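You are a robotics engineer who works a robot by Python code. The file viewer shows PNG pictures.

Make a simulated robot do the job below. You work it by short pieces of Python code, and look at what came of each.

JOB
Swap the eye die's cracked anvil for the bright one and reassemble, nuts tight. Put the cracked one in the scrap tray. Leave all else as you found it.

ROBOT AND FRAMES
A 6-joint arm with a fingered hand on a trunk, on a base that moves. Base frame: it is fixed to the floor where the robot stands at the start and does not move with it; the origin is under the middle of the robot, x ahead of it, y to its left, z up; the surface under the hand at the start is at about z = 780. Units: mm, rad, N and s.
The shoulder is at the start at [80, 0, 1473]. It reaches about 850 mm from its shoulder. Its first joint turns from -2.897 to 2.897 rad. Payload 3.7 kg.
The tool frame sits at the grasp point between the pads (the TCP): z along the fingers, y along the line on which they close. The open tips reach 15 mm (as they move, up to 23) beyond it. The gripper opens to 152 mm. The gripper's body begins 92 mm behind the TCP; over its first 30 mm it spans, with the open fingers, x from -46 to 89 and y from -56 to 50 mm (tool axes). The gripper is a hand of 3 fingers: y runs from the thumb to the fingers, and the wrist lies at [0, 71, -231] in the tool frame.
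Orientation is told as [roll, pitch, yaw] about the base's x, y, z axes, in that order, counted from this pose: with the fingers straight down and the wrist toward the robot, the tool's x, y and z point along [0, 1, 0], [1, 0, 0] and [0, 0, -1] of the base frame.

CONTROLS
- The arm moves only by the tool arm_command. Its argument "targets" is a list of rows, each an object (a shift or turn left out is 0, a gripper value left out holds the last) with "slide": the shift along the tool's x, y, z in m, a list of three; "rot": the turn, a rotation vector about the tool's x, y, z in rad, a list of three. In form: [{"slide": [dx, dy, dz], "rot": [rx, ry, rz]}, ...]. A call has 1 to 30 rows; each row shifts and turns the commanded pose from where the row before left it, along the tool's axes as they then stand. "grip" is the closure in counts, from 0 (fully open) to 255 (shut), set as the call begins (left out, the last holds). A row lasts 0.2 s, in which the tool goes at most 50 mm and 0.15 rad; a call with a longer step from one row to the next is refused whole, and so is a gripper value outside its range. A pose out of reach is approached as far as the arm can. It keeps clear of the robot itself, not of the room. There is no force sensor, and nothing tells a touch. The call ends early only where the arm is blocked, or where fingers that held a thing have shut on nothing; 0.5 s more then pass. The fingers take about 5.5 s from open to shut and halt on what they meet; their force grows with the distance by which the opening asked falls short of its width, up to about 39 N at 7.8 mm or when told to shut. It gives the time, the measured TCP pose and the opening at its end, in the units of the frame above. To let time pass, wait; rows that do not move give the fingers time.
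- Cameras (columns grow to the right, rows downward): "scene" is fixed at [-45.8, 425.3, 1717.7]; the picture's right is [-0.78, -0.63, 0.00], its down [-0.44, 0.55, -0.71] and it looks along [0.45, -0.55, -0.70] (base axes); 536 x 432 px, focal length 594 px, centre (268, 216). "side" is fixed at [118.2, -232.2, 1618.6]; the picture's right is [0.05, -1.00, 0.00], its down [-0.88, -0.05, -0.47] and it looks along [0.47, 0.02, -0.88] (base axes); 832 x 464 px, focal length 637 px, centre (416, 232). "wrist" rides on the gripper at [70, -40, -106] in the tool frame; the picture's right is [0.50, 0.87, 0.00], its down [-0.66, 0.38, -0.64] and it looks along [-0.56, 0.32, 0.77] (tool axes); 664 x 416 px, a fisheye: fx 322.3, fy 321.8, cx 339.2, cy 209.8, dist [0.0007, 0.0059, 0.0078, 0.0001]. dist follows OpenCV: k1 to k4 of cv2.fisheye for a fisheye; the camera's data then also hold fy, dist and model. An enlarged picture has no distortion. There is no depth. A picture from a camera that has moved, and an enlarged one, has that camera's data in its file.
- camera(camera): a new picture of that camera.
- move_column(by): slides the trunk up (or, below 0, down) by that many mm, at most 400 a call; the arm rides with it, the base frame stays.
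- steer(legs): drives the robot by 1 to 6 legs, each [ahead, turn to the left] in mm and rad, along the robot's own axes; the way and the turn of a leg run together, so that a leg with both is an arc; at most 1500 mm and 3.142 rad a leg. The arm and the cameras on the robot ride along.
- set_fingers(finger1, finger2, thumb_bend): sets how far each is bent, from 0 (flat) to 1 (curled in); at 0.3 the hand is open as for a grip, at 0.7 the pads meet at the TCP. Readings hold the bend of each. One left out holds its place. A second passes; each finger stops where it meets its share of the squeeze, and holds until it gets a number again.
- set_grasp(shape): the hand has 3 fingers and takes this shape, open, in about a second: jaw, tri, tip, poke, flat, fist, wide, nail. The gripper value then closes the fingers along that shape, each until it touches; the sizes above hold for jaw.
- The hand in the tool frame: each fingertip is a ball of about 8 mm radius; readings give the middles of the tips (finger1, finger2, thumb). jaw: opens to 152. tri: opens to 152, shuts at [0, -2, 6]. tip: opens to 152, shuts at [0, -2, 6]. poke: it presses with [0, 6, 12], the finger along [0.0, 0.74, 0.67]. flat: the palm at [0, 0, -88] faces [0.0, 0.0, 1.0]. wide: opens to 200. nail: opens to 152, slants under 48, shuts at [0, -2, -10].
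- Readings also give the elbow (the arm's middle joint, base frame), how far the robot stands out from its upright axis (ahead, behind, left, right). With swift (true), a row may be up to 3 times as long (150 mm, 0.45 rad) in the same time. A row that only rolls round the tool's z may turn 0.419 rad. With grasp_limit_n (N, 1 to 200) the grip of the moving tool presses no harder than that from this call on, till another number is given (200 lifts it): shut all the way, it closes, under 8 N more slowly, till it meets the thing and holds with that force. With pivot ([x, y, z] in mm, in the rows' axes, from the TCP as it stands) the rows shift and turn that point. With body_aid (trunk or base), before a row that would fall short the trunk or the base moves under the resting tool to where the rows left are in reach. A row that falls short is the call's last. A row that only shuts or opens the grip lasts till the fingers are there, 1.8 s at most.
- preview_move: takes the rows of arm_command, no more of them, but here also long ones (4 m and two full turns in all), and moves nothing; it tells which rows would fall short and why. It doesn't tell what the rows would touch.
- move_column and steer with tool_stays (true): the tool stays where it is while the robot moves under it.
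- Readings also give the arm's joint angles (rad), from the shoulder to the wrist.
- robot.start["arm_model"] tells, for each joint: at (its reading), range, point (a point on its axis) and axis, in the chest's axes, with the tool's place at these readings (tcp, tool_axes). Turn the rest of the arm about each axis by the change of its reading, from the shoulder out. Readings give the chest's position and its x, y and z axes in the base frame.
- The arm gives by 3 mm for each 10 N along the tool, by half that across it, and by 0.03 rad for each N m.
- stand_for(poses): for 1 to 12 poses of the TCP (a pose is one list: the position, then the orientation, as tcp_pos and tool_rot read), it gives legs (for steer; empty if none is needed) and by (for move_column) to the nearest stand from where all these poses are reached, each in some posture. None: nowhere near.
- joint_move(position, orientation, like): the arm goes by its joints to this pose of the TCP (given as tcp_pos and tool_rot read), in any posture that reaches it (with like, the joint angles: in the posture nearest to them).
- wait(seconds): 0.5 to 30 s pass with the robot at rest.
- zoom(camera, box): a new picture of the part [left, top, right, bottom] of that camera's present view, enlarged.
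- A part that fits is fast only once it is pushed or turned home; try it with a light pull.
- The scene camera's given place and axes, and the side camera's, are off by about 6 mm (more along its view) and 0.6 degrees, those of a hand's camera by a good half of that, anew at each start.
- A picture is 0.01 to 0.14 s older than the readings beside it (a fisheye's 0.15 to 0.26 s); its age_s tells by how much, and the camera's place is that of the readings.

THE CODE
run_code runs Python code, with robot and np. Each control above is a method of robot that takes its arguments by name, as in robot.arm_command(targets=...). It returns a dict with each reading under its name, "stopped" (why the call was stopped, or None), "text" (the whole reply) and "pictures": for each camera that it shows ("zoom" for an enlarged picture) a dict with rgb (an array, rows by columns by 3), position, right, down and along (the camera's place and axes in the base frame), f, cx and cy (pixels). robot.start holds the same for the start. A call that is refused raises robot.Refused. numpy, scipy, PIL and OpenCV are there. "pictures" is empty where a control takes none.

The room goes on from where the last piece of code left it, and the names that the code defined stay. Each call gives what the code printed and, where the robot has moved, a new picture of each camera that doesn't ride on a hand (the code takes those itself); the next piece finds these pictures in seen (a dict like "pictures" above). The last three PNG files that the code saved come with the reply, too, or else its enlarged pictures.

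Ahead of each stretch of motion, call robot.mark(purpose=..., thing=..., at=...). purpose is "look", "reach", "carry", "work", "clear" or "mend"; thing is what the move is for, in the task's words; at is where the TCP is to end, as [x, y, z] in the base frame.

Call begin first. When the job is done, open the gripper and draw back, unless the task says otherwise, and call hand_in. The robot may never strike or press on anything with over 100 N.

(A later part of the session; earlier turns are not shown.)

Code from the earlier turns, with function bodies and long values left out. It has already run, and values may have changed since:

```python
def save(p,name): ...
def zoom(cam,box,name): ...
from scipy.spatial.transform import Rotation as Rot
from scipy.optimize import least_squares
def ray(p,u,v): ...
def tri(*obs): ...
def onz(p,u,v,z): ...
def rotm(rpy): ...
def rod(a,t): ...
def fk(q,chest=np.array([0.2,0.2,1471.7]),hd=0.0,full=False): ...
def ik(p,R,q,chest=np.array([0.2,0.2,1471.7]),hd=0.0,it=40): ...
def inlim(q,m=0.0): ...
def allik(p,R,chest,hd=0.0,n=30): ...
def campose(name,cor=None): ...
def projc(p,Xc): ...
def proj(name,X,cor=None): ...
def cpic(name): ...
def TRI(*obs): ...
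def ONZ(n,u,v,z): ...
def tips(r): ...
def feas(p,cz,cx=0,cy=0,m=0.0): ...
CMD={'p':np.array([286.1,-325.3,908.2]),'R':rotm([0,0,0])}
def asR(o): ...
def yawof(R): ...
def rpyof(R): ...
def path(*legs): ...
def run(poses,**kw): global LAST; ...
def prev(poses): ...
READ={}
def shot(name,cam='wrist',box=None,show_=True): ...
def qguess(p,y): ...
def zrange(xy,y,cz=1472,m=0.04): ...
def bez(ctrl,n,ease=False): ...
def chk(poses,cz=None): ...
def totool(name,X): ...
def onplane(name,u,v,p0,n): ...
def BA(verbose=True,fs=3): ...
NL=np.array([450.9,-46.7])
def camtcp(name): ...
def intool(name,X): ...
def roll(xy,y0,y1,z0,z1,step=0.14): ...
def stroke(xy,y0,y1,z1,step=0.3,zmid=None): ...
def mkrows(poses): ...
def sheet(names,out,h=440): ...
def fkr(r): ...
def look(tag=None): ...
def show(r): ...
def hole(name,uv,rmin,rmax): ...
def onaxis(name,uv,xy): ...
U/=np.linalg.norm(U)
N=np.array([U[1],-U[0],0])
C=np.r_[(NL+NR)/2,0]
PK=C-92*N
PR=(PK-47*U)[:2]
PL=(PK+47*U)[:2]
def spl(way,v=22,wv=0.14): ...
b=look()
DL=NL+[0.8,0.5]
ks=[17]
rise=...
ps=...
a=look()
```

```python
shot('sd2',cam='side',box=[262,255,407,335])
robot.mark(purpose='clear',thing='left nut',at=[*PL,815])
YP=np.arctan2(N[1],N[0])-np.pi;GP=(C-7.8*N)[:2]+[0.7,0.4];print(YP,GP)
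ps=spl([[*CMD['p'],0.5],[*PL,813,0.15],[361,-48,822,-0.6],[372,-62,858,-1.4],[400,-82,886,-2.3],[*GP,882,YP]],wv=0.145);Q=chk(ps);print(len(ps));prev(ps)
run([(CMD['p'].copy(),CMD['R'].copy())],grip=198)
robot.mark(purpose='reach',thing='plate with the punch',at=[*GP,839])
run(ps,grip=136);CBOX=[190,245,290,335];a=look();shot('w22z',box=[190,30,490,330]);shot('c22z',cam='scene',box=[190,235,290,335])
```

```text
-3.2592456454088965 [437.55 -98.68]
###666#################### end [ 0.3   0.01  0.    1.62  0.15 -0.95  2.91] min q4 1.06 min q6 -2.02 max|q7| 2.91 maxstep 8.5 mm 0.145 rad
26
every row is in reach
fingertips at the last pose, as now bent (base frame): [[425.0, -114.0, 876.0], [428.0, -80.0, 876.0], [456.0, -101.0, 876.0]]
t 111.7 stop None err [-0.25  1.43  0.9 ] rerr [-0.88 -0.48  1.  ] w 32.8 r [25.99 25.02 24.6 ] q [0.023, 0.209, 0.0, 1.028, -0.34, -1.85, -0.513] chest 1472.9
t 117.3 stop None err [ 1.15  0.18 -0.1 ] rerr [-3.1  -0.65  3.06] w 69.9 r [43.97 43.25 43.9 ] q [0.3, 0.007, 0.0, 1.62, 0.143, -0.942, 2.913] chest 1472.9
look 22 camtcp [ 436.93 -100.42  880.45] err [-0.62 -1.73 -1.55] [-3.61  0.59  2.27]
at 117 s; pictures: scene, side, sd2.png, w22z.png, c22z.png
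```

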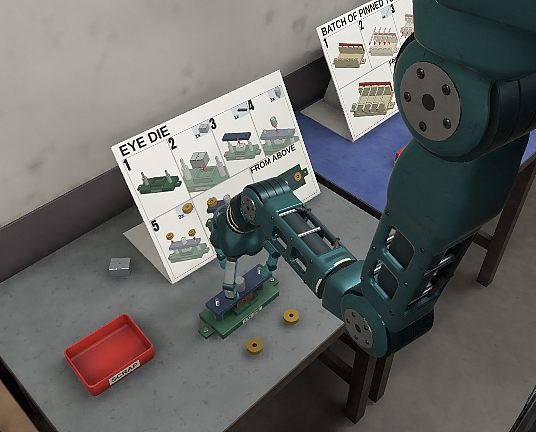

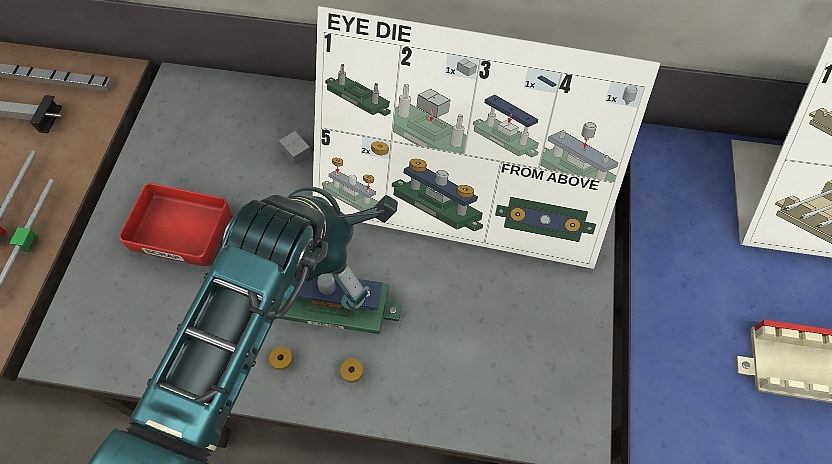

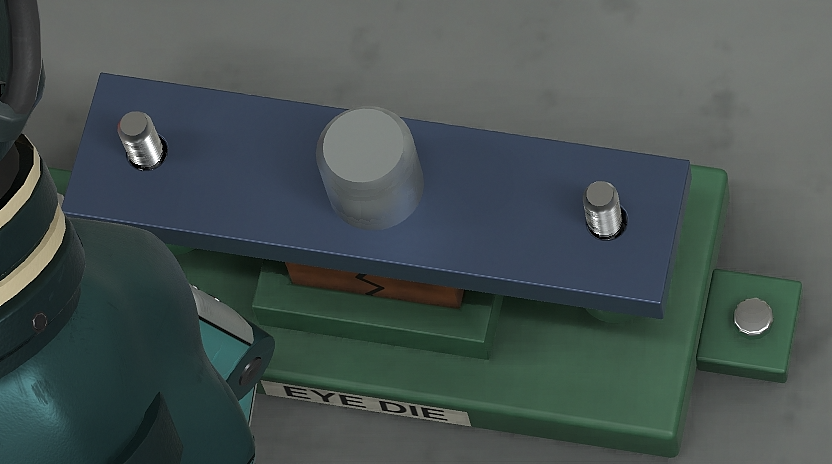

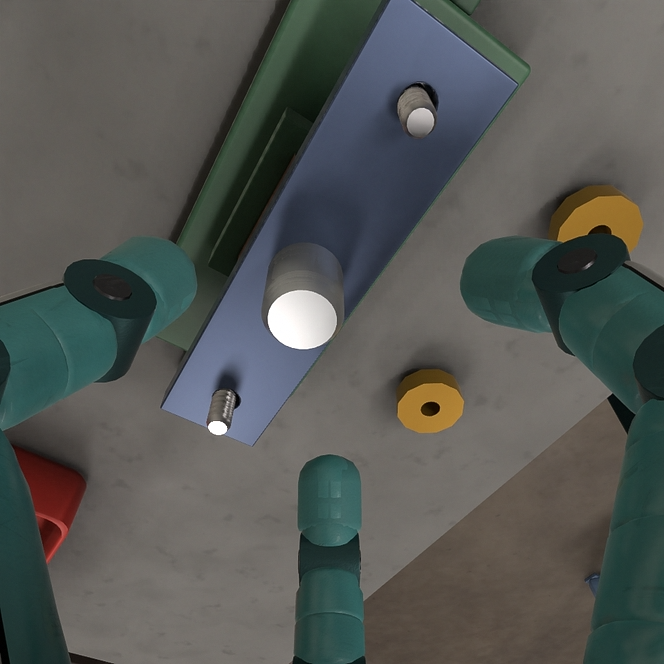

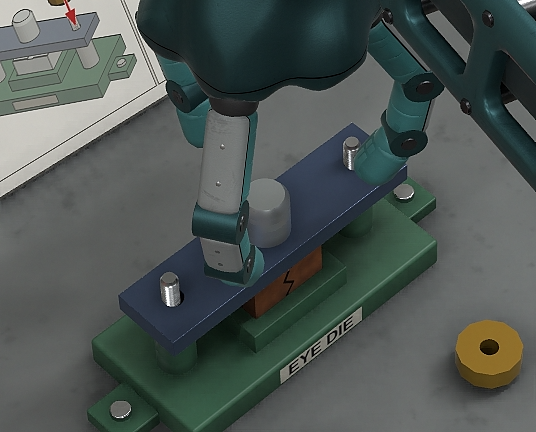

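```python
print(intool('w22z',ONZ('w22z',302,319,860.1)),intool('w22z',ONZ('w22z',421,122,850.8)),intool('w22z',ONZ('w22z',218,428,850.8)))
run(path(([*GP,839.0],None,11)))
a=look();shot('w23z',box=[190,30,490,330],show_=False)
r=run([(CMD['p'].copy(),CMD['R'].copy())],grip=255,grasp_limit_n=20)
print(r['fingertips'],r['bend'])
a=look();shot('w24z',box=[190,30,490,330]);shot('c24z',cam='scene',box=[190,245,290,335])
```

```text
[-0.91 -8.35 20.35] [52.09 -7.24 29.84] [-56.32  -9.99  29.45]
t 118.5 stop None err [ 0.15 -0.02 -2.  ] rerr [-5.08 -0.42  5.06] w 69.9 r [43.97 43.25 43.9 ] q [0.304, 0.028, 0.0, 1.426, 0.169, -0.771, 2.871] chest 1472.9
look 23 camtcp [438.06 -99.34 835.69] err [ 0.5  -0.65 -3.31] [-4.26  0.18  3.84]
t 120.6 stop None err [-2.35 -0.22 -2.7 ] rerr [-4.85  1.57  4.06] w 44.6 r [23.86 23.63 34.11] q [0.304, 0.023, 0.0, 1.429, 0.171, -0.771, 2.868] chest 1472.7
[[20.5, 12.2, 3.3], [-20.7, 11.4, 6.0], [-0.7, -34.1, 6.9]] [0.62, 0.62, 0.57]
look 24 camtcp [435.05 -99.53 835.89] err [-2.5  -0.85 -3.11] [-3.76  2.01  5.32]
at 121 s; pictures: scene, side, w24z.png, c24z.png
```

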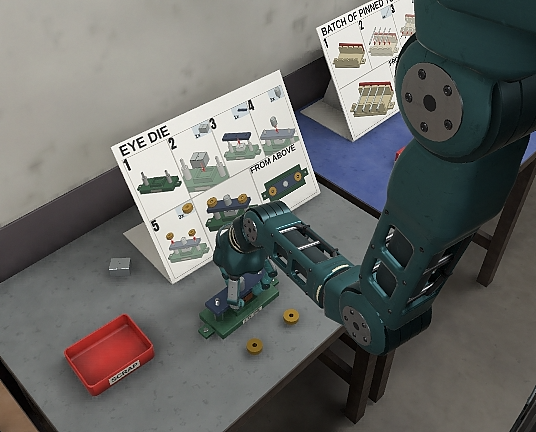

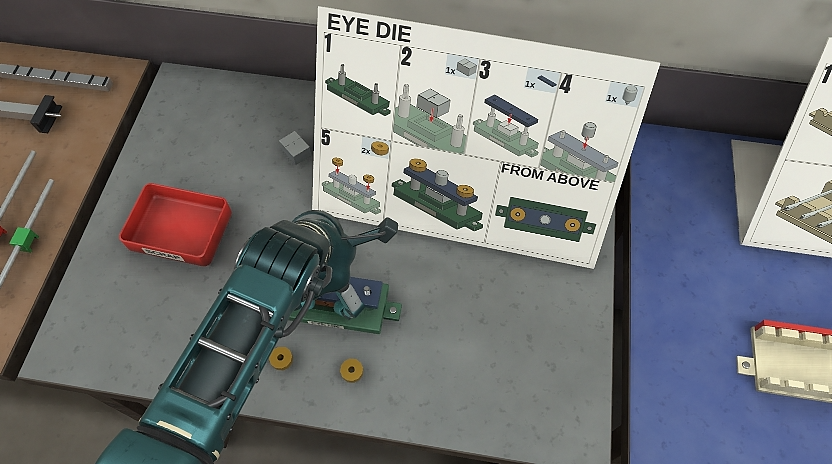

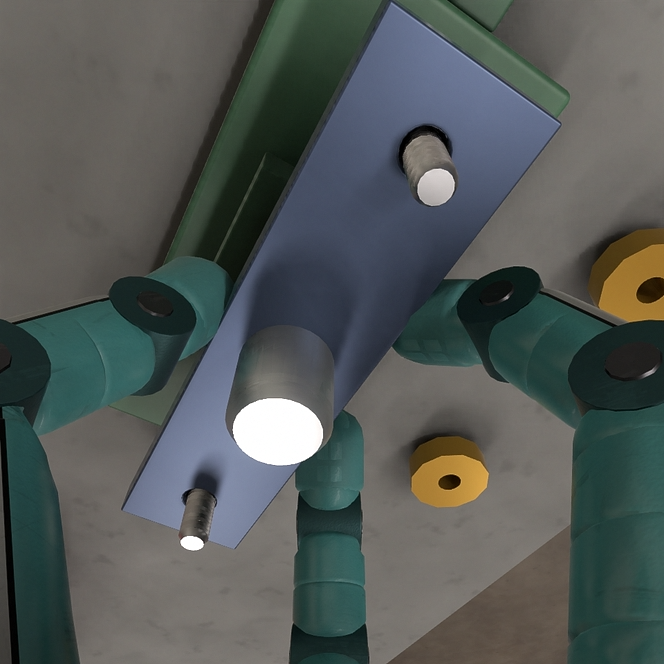

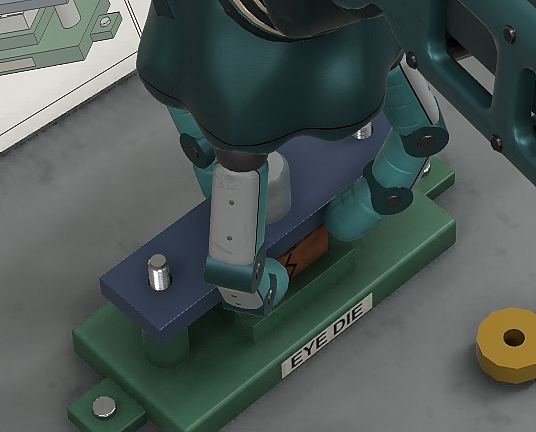

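```python
robot.mark(purpose='carry',thing='plate with the punch',at=[*(PK[:2]-11*N[:2]),805])
G2=GP-3.2*N[:2]
r=run(path(([*G2,840.5],None,2),([*G2,848],None,2.5)));print(r['fingertips'])
a=look();shot('w25z',box=[190,30,490,330]);shot('c25z',cam='scene',box=[190,245,290,335])
```

```text
t 122.1 stop None err [ 0.32 -0.19 -0.9 ] rerr [-4.62  3.56  4.07] w 44.4 r [23.86 23.53 34.11] q [0.304, 0.01, 0.0, 1.487, 0.162, -0.815, 2.88] chest 1473.4
[[20.5, 12.2, 3.3], [-20.0, 12.4, 4.6], [-0.7, -34.1, 6.9]]
look 25 camtcp [435.07 -99.57 845.52] err [ 0.7  -1.27 -2.48] [-3.42  2.3   4.65]
at 122 s; pictures: scene, side, w25z.png, c25z.png
```

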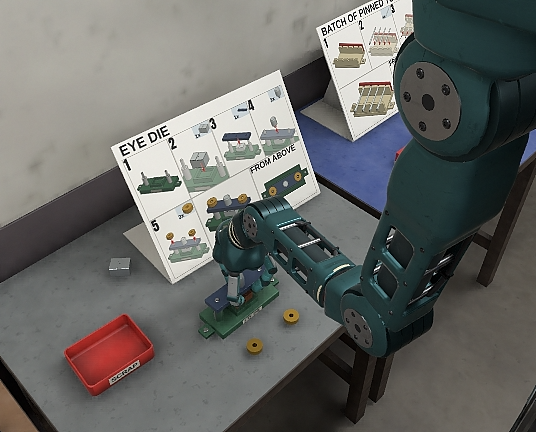

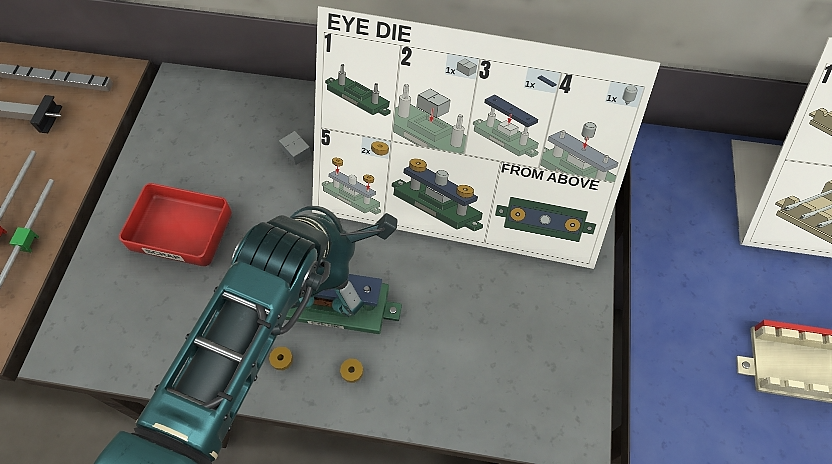

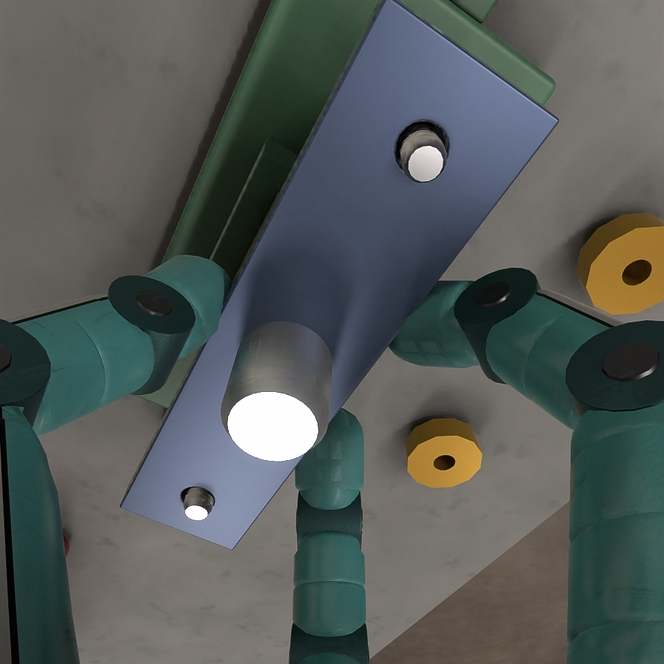

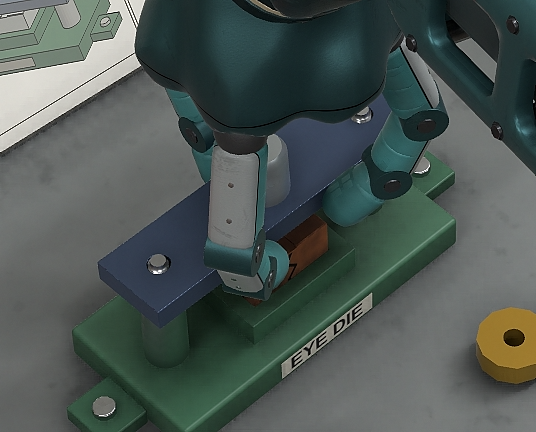

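```python
shot('sn',cam='side',box=[250,325,390,400],show_=False)
NP=[]
for xy in (PR,PL):
    uv=proj('sn',[*xy,795.3])[0];c,ax=hole('sn',uv,10,28);NP.append(ONZ('sn',*c,795.3)[:2]);print(xy,uv,c,ax,NP[-1])
GK=G2+((NP[0]+NP[1])/2-C[:2]);print(GK)
ps=path(([*G2,866],None,4.5))+spl([[*G2,866,YP],[*G2,872,YP],[*(G2-35*N[:2]),871,YP],[*(GK+12*N[:2]),850,YP],[*GK,822,YP],[*GK,814,YP]],v=13);chk(ps);prev(ps)
r=run(ps);print(r['fingertips'])
a=look();shot('w26z',box=[190,30,490,330]);shot('c26z',cam='scene',box=[222,285,322,375]);shot('s26z',cam='side',box=[245,255,415,400])
```

```text
[ 347.72 -135.88] [599.29 271.68] [603.  273.7] [38.07 39.82] [ 347.31 -136.72]
[358.75 -42.53] [180.39 204.54] [180.98 201.14] [36.33 40.51] [359.52 -42.55]
[343.19 -87.94]
############### end [ 0.39 -0.22  0.    1.59  0.27 -0.7   2.72] min q4 1.51 min q6 -0.92 max|q7| 2.90 maxstep 11.9 mm 0.000 rad
every row is in reach
fingertips at the last pose, as now bent (base frame): [[328.0, -108.0, 810.0], [333.0, -67.0, 810.0], [376.0, -92.0, 807.0]]
t 125.7 stop None err [-0.59  0.44 -0.2 ] rerr [-4.62  3.56  4.07] w 43.0 r [20.11 20.23 35.9 ] q [0.391, -0.222, 0.0, 1.588, 0.269, -0.703, 2.717] chest 1473.4
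[[17.5, 9.9, 2.0], [-17.7, 9.8, 3.8], [-0.1, -35.9, 7.1]]
look 26 camtcp [342.4  -88.92 811.92] err [-0.78 -0.98 -2.08] [-3.28  1.93  3.4 ]
at 126 s; pictures: scene, side, w26z.png, c26z.png, s26z.png
```

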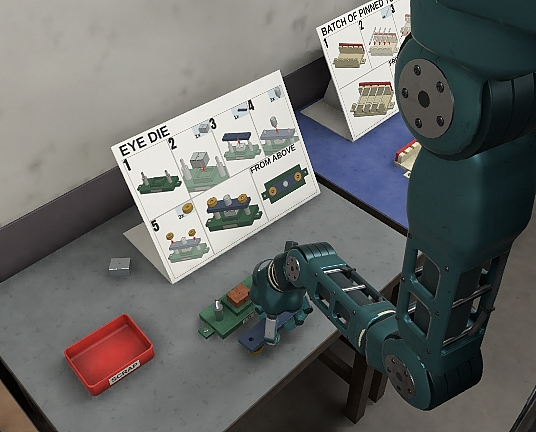

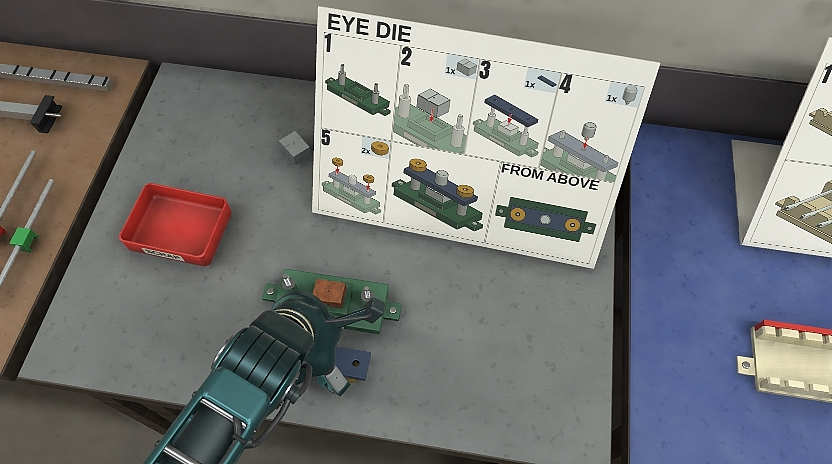

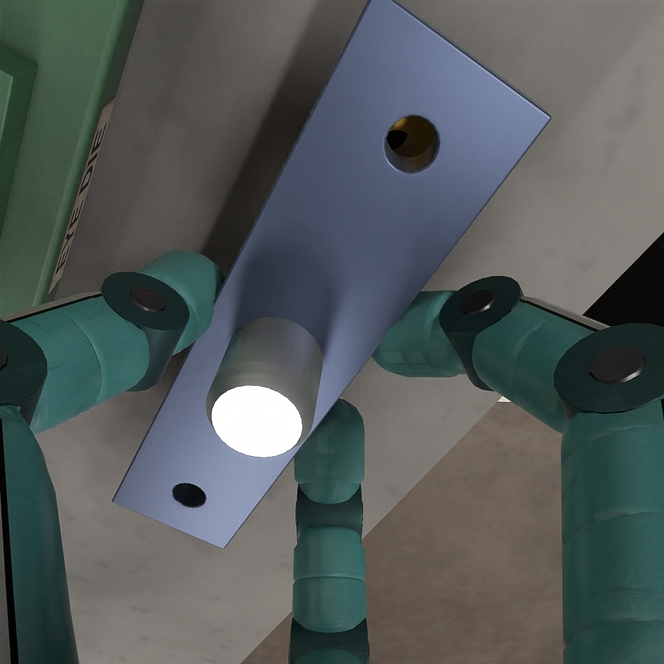

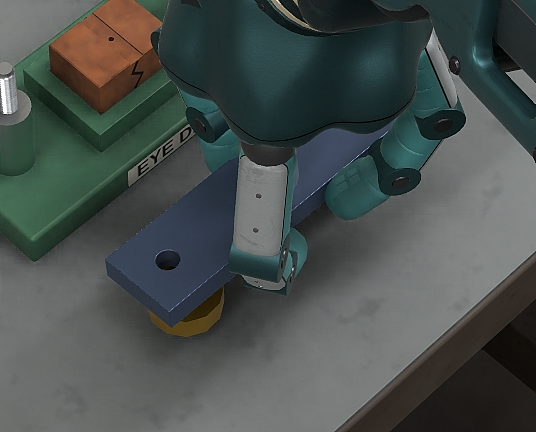

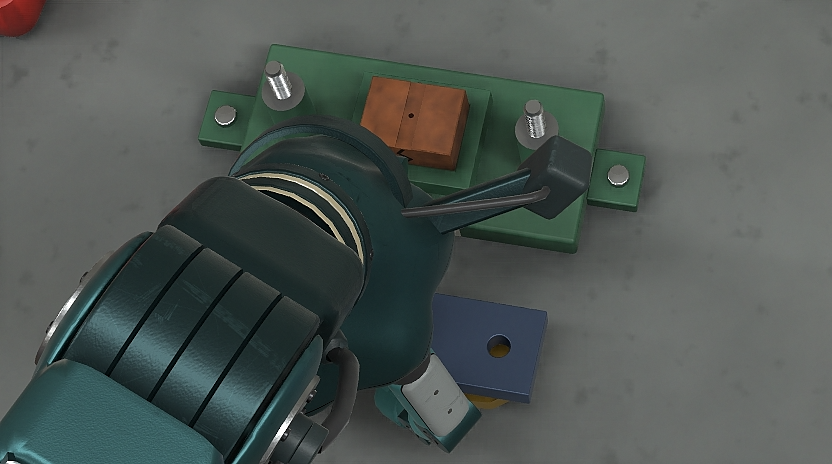

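```python
RD=np.array([N,U,[0,0,1.]]).T   # die frame: x back, y left, z up
def fitpose(obs,t0,R0_,verbose=True):
    def f(x):
        R=Rot.from_rotvec(x[3:]).as_matrix()@R0_
        return np.concatenate([proj(n,x[:3]+R@np.array(m,float))[0]-uv for n,m,uv in obs])
    s=least_squares(f,np.r_[t0,0,0,0],x_scale='jac');R=Rot.from_rotvec(s.x[3:]).as_matrix()@R0_
    if verbose: print('t',s.x[:3],'rot(deg, own axes)',np.degrees(Rot.from_matrix(R0_.T@R).as_rotvec()),'rms',np.sqrt(np.mean(s.fun**2)).round(2))
    return s.x[:3],R
HL,HW,HS=69.5,17.4,53.7
PM={'FR':(-HW,-HL,0),'BR':(HW,-HL,0),'FL':(-HW,HL,0),'BL':(HW,HL,0),'hR':(0,-HS,0),'hL':(0,HS,0),'pu':(0,0,22.8)}
def platefit(n,**kw):
    t,R=fitpose([(n,PM[k],uv) for k,uv in kw.items()],READ[n][0]+10*N,RD);tc,Rc=camtcp(n)
    print('   in tool',(t-tc)@Rc,np.degrees(Rot.from_matrix((rotm([0,0,YP]).T@RD).T@(Rc.T@R)).as_rotvec()));return t,R
platefit('w24z',FR=(561,124),BR=(391,1),BL=(122,509),FL=(235,549),pu=(278,431))
platefit('w25z',FR=(559,120),BL=(120,507),FL=(233,549),pu=(273,426),hR=(422,149))
t,R=platefit('w26z',FR=(551,118),BL=(113,501),FL=(224,548),pu=(257,421),hR=(412,143.5),hL=(189,495))
print(TRI(('c26z',168,260),('w26z',189,495)),TRI(('s26z',499,346),('w26z',412,143.5)))
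shot('s26a',cam='side',box=[262,255,402,333]);shot('c26a',cam='scene',box=[190,268,280,340])
```

```text
t [ 446.43 -100.17  838.04] rot(deg, own axes) [0.14 1.55 0.61] rms 0.58
   in tool [ -0.64 -11.37  -2.17] [0.37 1.46 0.3 ]
t [ 447.05 -100.58  847.3 ] rot(deg, own axes) [0.57 3.06 0.46] rms 0.55
   in tool [ -0.34 -12.01  -1.8 ] [0.78 2.95 0.2 ]
t [356.68 -89.99 813.78] rot(deg, own axes) [0.23 5.79 0.14] rms 0.6
   in tool [ -0.56 -14.3   -1.89] [ 0.44  5.71 -0.04]
(array([363.26, -37.77, 815.31]), array([0.26, 0.26])) (array([ 350.65, -143.7 ,  813.83]), array([0.13, 0.13]))
at 126 s; pictures: s26a.png, c26a.png
```

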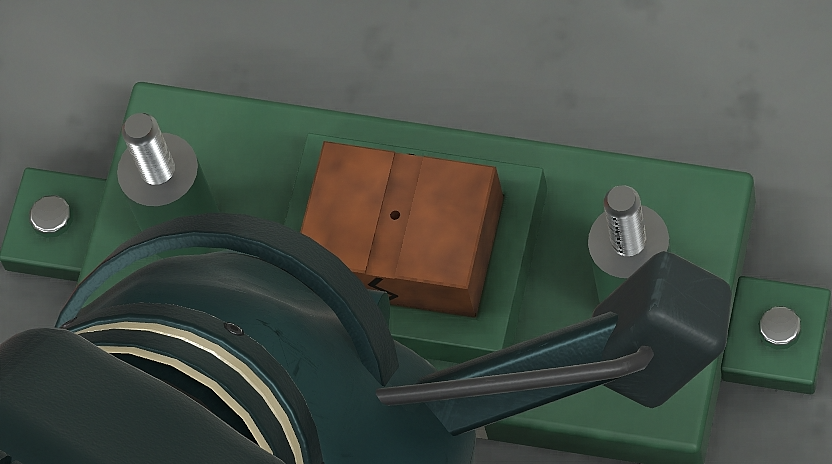

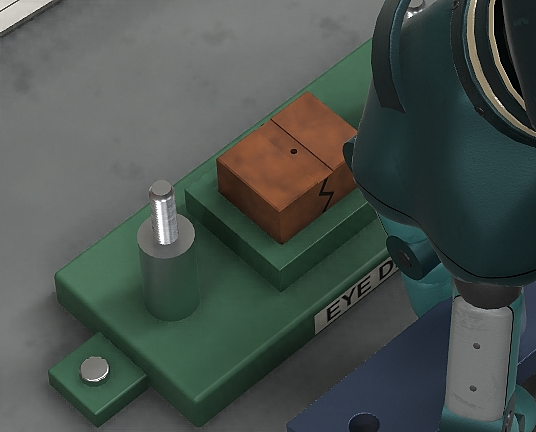

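```python
def about(p,R,c,rv,shift=(0,0,0)):
    M=Rot.from_rotvec(rv).as_matrix();return c+M@(p-c)+np.array(shift),M@R
p1,R1=about(CMD['p'],CMD['R'],np.array([357,-90.5,812]),-np.radians(4.6)*U,(-3.3,0.8,-5))
run(path((p1,R1,4,0.04),(p1-[0,0,4.6],R1,2.5)))
a=look();shot('w27z',box=[190,30,490,330]);shot('c27z',cam='scene',box=[222,285,322,375])
```

```text
t 127.0 stop None err [-0.47 -1.27  0.43] rerr [-0.96  0.4   4.98] w 43.0 r [20.11 20.23 35.9 ] q [0.424, -0.262, 0.0, 1.546, 0.408, -0.567, 2.566] chest 1473.4
look 27 camtcp [338.51 -89.18 800.84] err [-1.27 -2.05 -2.43] [-2.81  1.13  4.14]
at 127 s; pictures: scene, side, w27z.png, c27z.png
```

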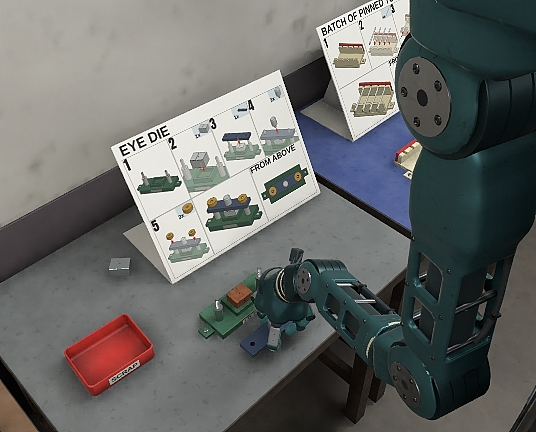

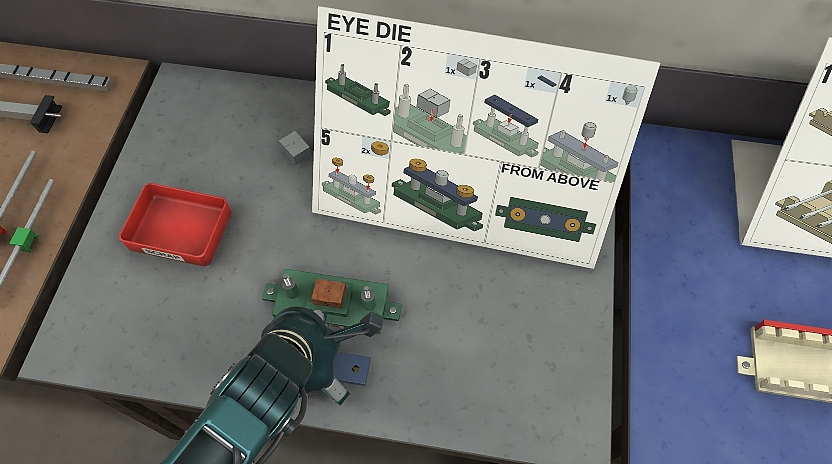

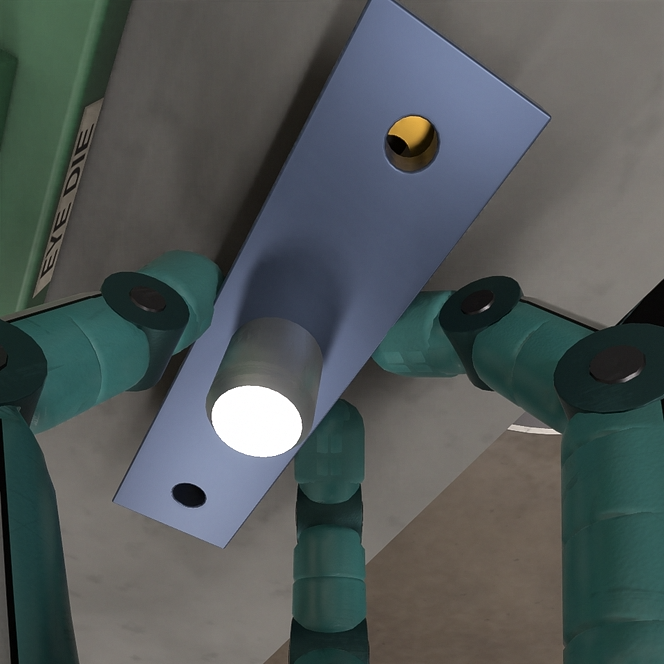

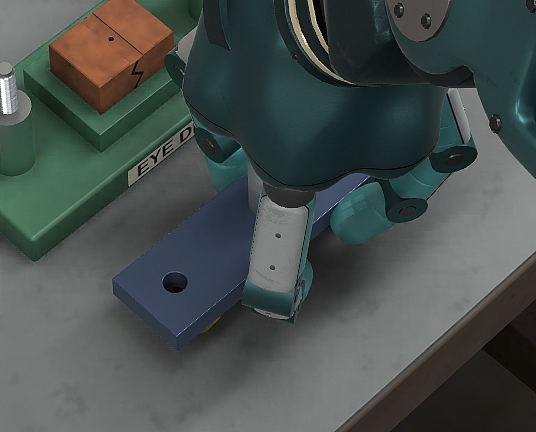

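```python
print(TRI(('c27z',175,282),('w27z',189,495)))
AO={'BL':(('s26a',323.5,142),('c26a',217,159)),'BR':(('s26a',495.5,166.5),('c26a',310,92)),'hole':(('s26a',395,214.5),('c26a',293.5,151.5))}
for k,v in AO.items(): print(k,TRI(*v))
print('stud',TRI(('s26a',138,126),('c26a',161,187)))
az=TRI(*AO['BL'])[0][2]
print(ONZ('s26a',469,289,az),ONZ('c26a',279,213,az),ONZ('c26a',217,159,az),ONZ('c26a',310,92,az))
robot.mark(purpose='clear',thing='plate with the punch',at=[*CMD['p'][:2],850])
r=run([(CMD['p'].copy(),CMD['R'].copy())],grip=136)
a=look();shot('w28z',box=[190,30,490,330]);shot('c28z',cam='scene',box=[222,285,322,375])
```

```text
(array([359.26, -37.22, 804.94]), array([0.58, 0.58]))
BL (array([461.05, -81.73, 822.52]), array([0.13, 0.13]))
BR (array([ 456.24, -121.2 ,  822.52]), array([0.3, 0.3]))
hole (array([444.38, -99.66, 821.89]), array([0.11, 0.11]))
stud (array([450.69, -46.46, 851.76]), array([0.29, 0.29]))
[ 426.97 -118.08  822.52] [431.78 -77.89 822.52] [461.2  -81.74 822.52] [ 455.9  -121.18  822.52]
t 128.1 stop None err [-0.17 -1.27  0.53] rerr [-2.41 -3.46  3.9 ] w 73.4 r [44.39 44.29 44.  ] q [0.426, -0.262, 0.0, 1.545, 0.412, -0.564, 2.562] chest 1473.4
look 28 camtcp [339.05 -88.65 801.66] err [-0.73 -1.52 -1.61] [-2.64 -2.7   3.84]
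at 128 s; pictures: scene, side, w28z.png, c28z.png
```

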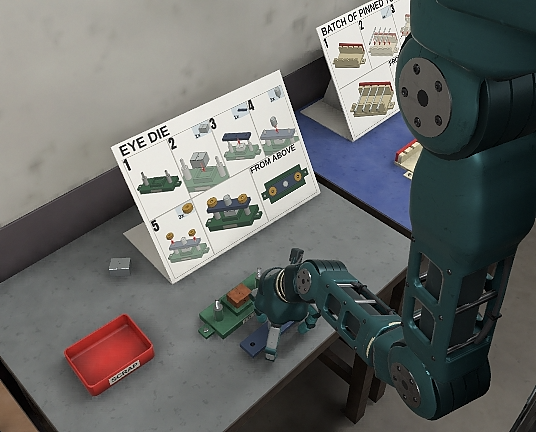

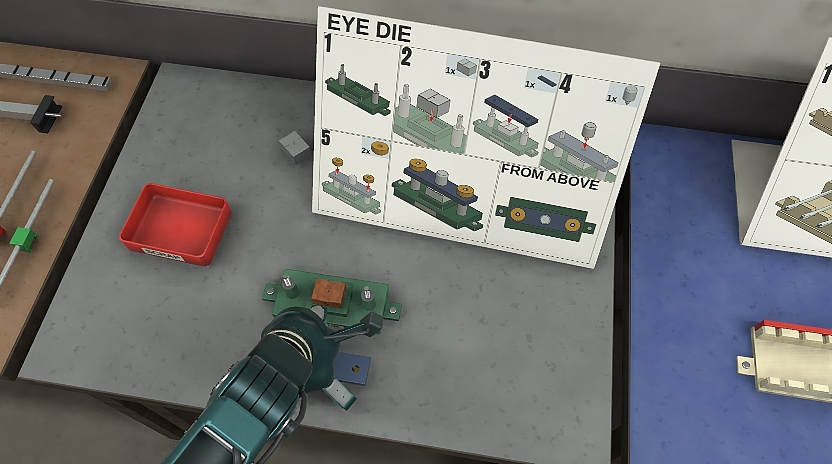

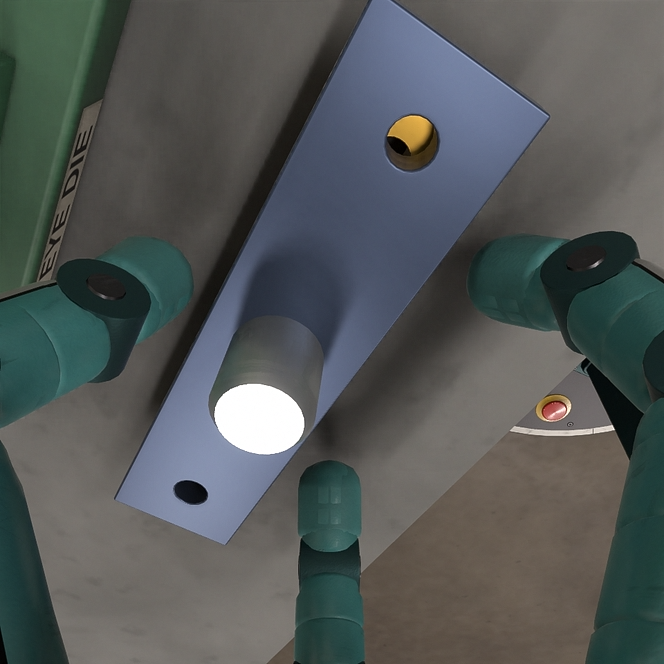

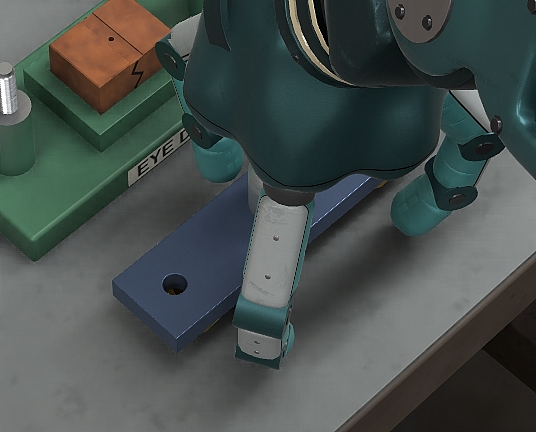

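```python
YA=YP+np.pi/3;AC=np.array([444.1,-99.6]);GA=AC+12.35*N[:2]+[0.5,0.3]
robot.mark(purpose='reach',thing='cracked anvil',at=[*GA,823])
p0=CMD['p'].copy()
ps=path((p0+[0,0,30],YP,15))+spl([[*(p0+[0,0,30]),YP],[p0[0]+14,p0[1]-2,858,YP+0.2],[400,-95,872,YP+0.65],[*(GA-[8,0]),868,YA-0.03],[*GA,848,YA]],v=20);chk(ps)
run(ps,grip=150)
r=robot.set_fingers(finger1=0.605,thumb_bend=0.605);LAST=r;show(r);print(r['fingertips'],r['bend'])
CBOX=[190,255,290,335];a=look();shot('w29z',box=[230,50,450,290]);shot('c29z',cam='scene',box=[190,255,290,335]);shot('s29z',cam='side',box=[262,255,402,333])
```

```text
########### end [ 0.44  0.24  0.    1.19  0.7  -1.33  1.63] min q4 1.19 min q6 -1.39 max|q7| 2.74 maxstep 19.0 mm 0.133 rad
t 130.8 stop None err [-0.56  1.15  0.2 ] rerr [-2.2   0.39  3.05] w 60.8 r [39.6  39.54 39.  ] q [0.438, 0.241, 0.0, 1.192, 0.703, -1.337, 1.635] chest 1473.4
t 131.6 stop None err [-0.46  0.15  0.5 ] rerr [-3.    0.99  2.05] w 32.7 r [26.57 39.54 27.  ] q [0.44, 0.237, 0.0, 1.196, 0.703, -1.337, 1.637] chest 1473.3
[[22.7, 13.8, 6.0], [-34.4, 19.5, 6.1], [-0.3, -27.0, 6.3]] [0.6, 0.53, 0.6]
look 29 camtcp [ 456.35 -101.57  846.44] err [-0.52 -0.82 -1.56] [ 0.27  0.5  -0.22]
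at 132 s; pictures: scene, side, w29z.png, c29z.png, s29z.png
```

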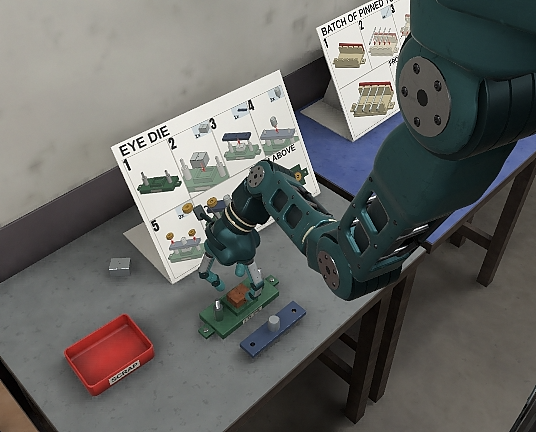

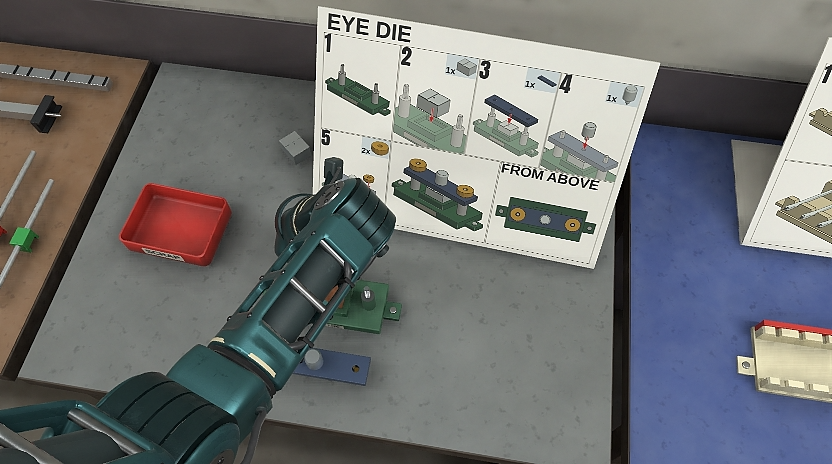

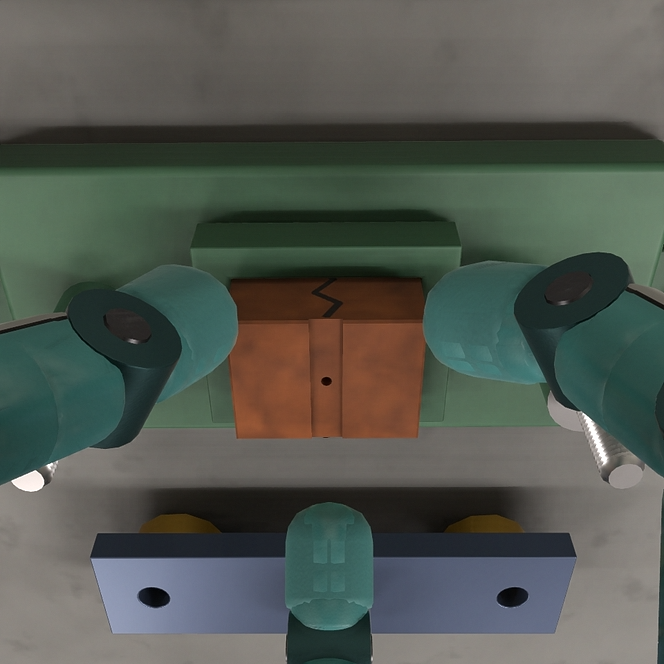

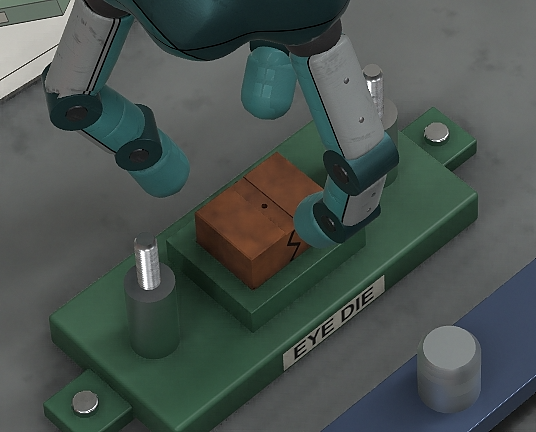

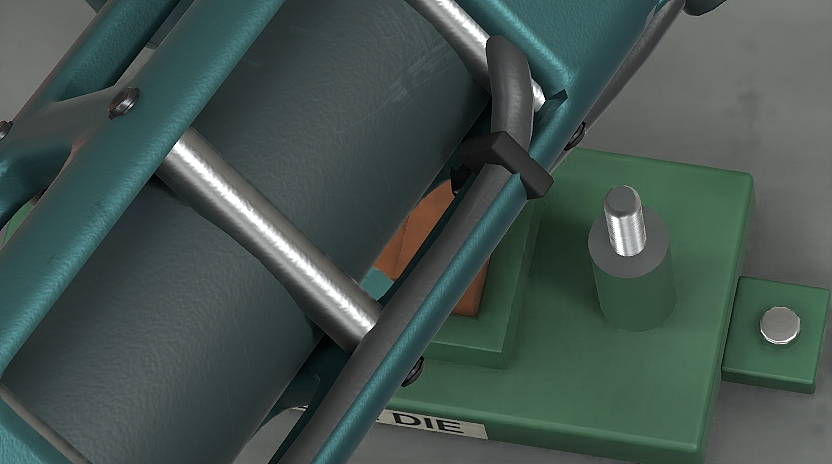

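```python
E2=np.array([-0.866,0.5,0]);E1=np.array([0.5,0.866,0])
x=intool('w29z',ONZ('w29z',326.5,381,821.9));print(x@E1,x@E2,x[2])
ps=path(([*GA,823.6],None,9));chk(ps);run(ps)
a=look()
b=robot.set_fingers(finger1=0.668,thumb_bend=0.668,finger2=0.60);LAST=b;show(b);print(b['text'])
a=look();shot('w31z',box=[230,70,450,310]);shot('c31z',cam='scene',box=[190,255,290,335])
```

```text
-1.0672021538461476 11.061846590873833 24.548439144375987
### end [ 0.44  0.27  0.    1.04  0.73 -1.25  1.56] min q4 1.04 min q6 -1.30 max|q7| 1.61 maxstep 8.1 mm 0.000 rad
t 132.6 stop None err [-1.56  1.25  0.1 ] rerr [-3.    0.99  2.05] w 32.4 r [26.57 39.54 27.  ] q [0.438, 0.265, 0.0, 1.059, 0.723, -1.253, 1.562] chest 1473.3
look 30 camtcp [ 455.04 -101.03  822.78] err [-1.82 -0.28 -0.82] [-1.32  2.35  0.88]
t 133.9 stop None err [0.04 0.65 2.7 ] rerr [-4.19 -5.61 -0.95] w 12.2 r [16.66 34.3  14.6 ] q [0.436, 0.264, 0.0, 1.068, 0.721, -1.253, 1.567] chest 1473.3
clock: 133.9
tcp_pos: [456.9, -100.1, 826.3]
tool_rot: [0.007, 0.0, -2.213]
grip_width: 12.2
shape: fingers
bend: [0.65, 0.56, 0.65]
fingertips: [[14.5, 8.2, 8.3], [-29.9, 16.8, 8.3], [-0.2, -14.6, 4.0]]
joint angles: [0.436, 0.264, 0.0, 1.068, 0.721, -1.253, 1.567]
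elbow: [189.6, -51.6, 1152.6]
trunk travel left (down, up): [-833.0, 7.0]
robot x, y, heading: [3.4, 0.9, 0.001]
stands out: [567.0, 268.0, 304.0, 304.0]
chest position: [-0.2, 0.2, 1473.3]
chest axes: [[1.0, 0.0001, 0.0], [-0.0001, 1.0, -0.0001], [0.0, 0.0001, 1.0]]
look 31 camtcp [ 458.26 -100.49  824.3 ] err [1.39 0.26 0.7 ] [-3.91  0.42 -0.6 ]
at 134 s; pictures: scene, side, w31z.png, c31z.png
```

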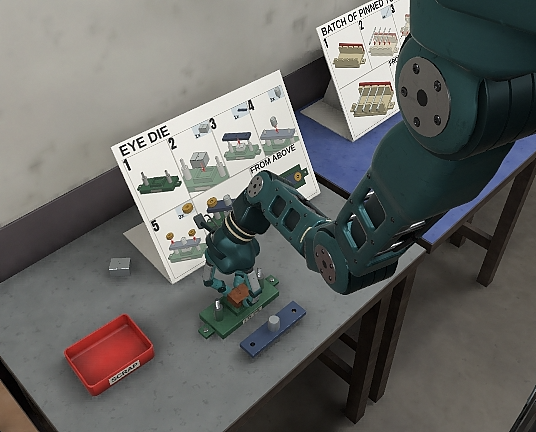

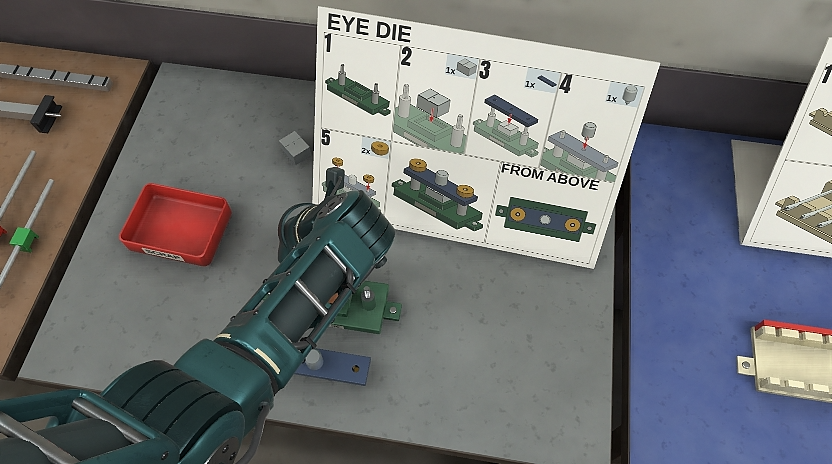

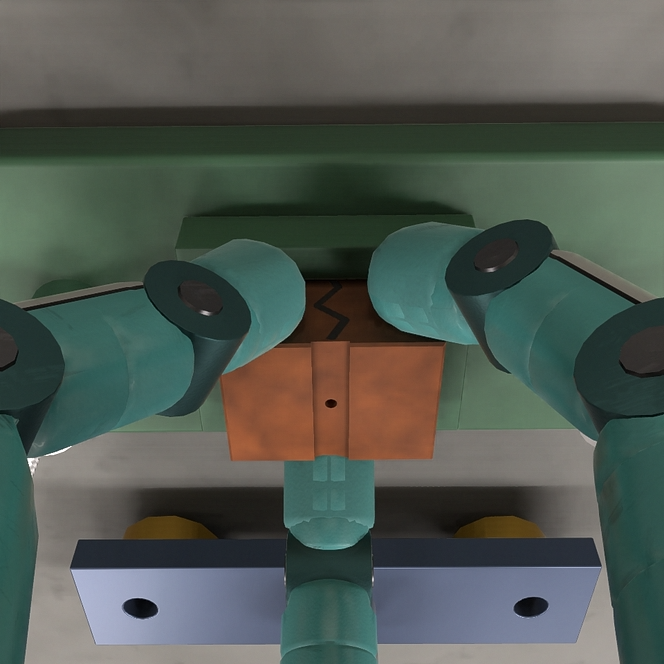

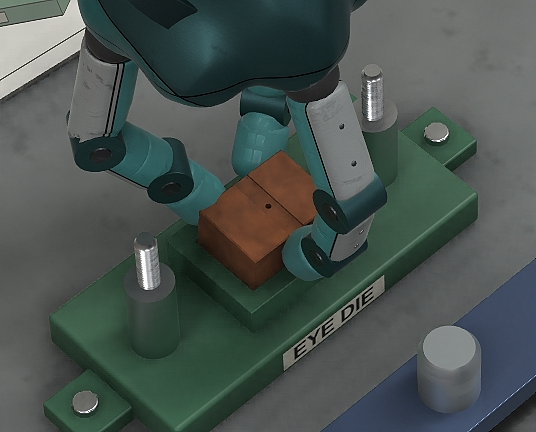

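```python
TR=np.array([548,135.])
robot.mark(purpose='carry',thing='cracked anvil',at=[*TR,808])
G3=GA+0.8*N[:2]
r=run(path(([*G3,836],None,3.2),([*G3,846],None,5)));print(r['fingertips'],r['bend'])
a=look();shot('w32z',box=[230,70,450,310]);shot('c32z',cam='scene',box=[190,255,290,335])
```

```text
t 135.3 stop None err [-1.96 -0.06 -1.  ] rerr [-0.6  -0.8   1.05] w 15.3 r [18.05 33.49 17.6 ] q [0.44, 0.241, 0.0, 1.18, 0.707, -1.325, 1.625] chest 1473.3
[[15.7, 8.9, 9.0], [-28.8, 17.1, 7.9], [0.4, -17.6, 8.1]] [0.64, 0.56, 0.67]
look 32 camtcp [ 457.03 -101.24  843.42] err [-0.63 -0.4  -2.58] [-0.41  1.54  0.95]
at 135 s; pictures: scene, side, w32z.png, c32z.png
```

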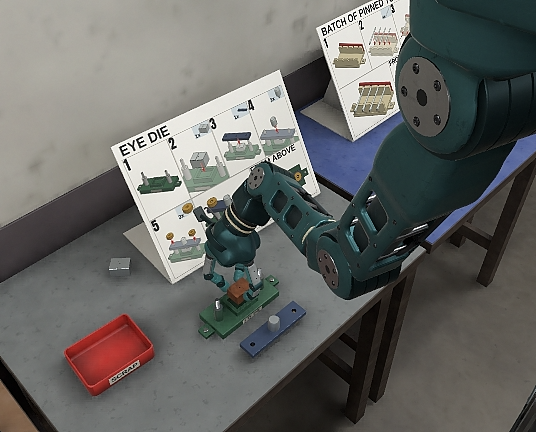

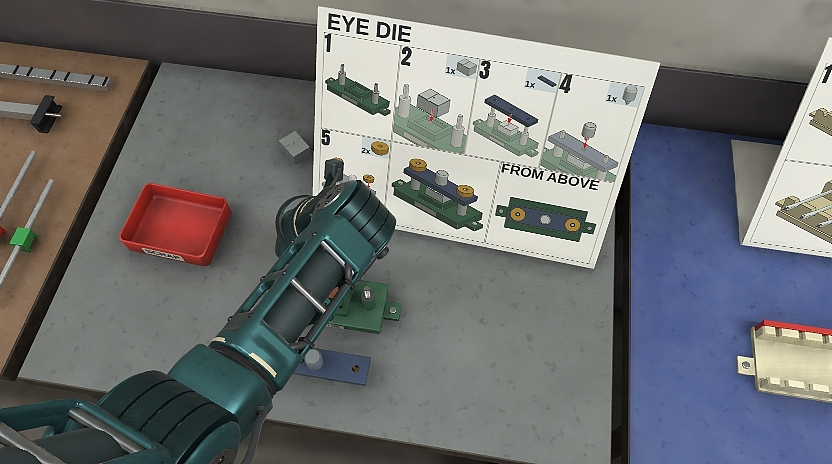

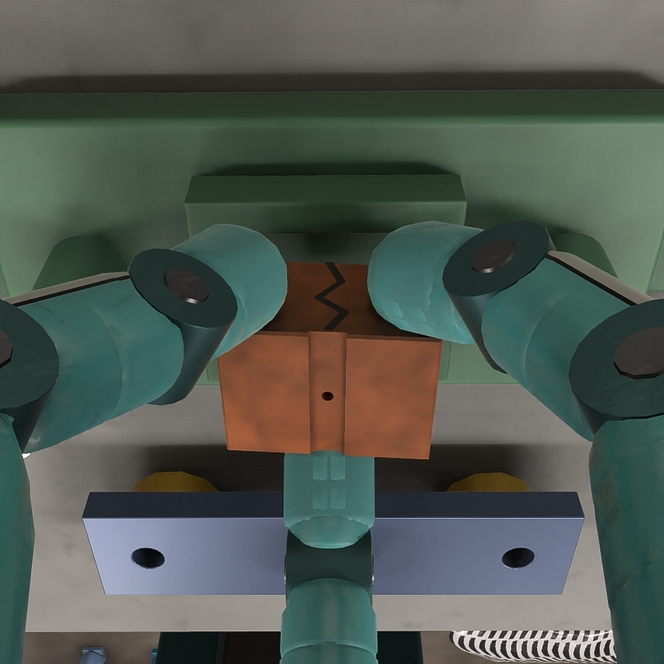

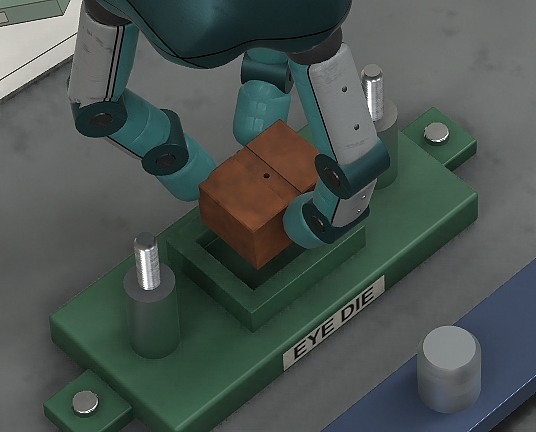

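```python
T4=[]
for k,a,b in [('trayFL',(152,306),(180,372)),('trayFR',(520,380),(458,188)),('trayBR',(614,130),(334,44)),('trayBL',(275,61),(62,212))]:
    T4.append(TRI(('st',*a),('ct',*b))[0]);print(k,T4[-1])
print(np.mean(T4,0))
for uv in [(330,341),(450,103),(216,170),(573,255)]: print('inner rim',ONZ('st',*uv,811))
print('floor',TRI(('st',303,117),('ct',96,248)))
CARD={}
for k,a,b in [('TL',(318,7),(110,145)),('BL',(312,212),(173,284)),('TR',(660,63),(279,69))]:
    CARD[k]=TRI(('side0',*a),('scene0',*b))[0];print(k,CARD[k])
print('foot',ONZ('ca',287,36,782))
def zr(xy,y,cz):
    zs=[]
    for z in range(790,1000,10):
        p=np.array([xy[0],xy[1],z],float);q,ok=ik(p,rotm([0,0,y]),qguess(p,y),np.array([0,0,cz]),it=25)
        if ok and inlim(q,0.03) and q[3]>0.3: zs.append(z)
    return (zs[0],zs[-1]) if zs else None
for cz in (1473,1400,1350,1300,1270,1240,1200):
    print(cz,'die',zr(GA,YA,cz),'tray',zr([555,133],-2.35,cz),'anvil',zr([703,-26],-2.93,cz),'beside',zr([680,40],-2.85,cz))
```

```text
trayFL [514.18 202.61 812.76]
trayFR [494.75  81.83 809.15]
trayBR [583.53  67.26 813.18]
trayBL [606.89 186.26 810.67]
[549.84 134.49 811.44]
inner rim [504.8 143.9 811. ]
inner rim [593.73 124.51 811.  ]
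inner rim [565.15 195.59 811.  ]
inner rim [538.7   72.91 811.  ]
floor (array([598.25, 182.69, 789.22]), array([0.7, 0.7]))
TL [ 732.93  -82.95 1043.35]
BL [584.06 -55.49 784.96]
TR [ 657.33 -492.24 1043.23]
foot [770.77 -88.55 782.  ]
1473 die (790, 990) tray (820, 990) anvil None beside (960, 990)
1400 die (790, 990) tray (790, 990) anvil (930, 990) beside (880, 990)
1350 die (790, 950) tray (790, 990) anvil (880, 990) beside (830, 990)
1300 die (790, 900) tray (790, 990) anvil (830, 990) beside (790, 990)
1270 die (790, 870) tray (790, 990) anvil (800, 990) beside (790, 990)
1240 die (790, 840) tray (790, 990) anvil (790, 990) beside (790, 990)
1200 die (790, 800) tray (790, 960) anvil (790, 990) beside (790, 990)
at 135 s; pictures: none, as the robot has not moved
```

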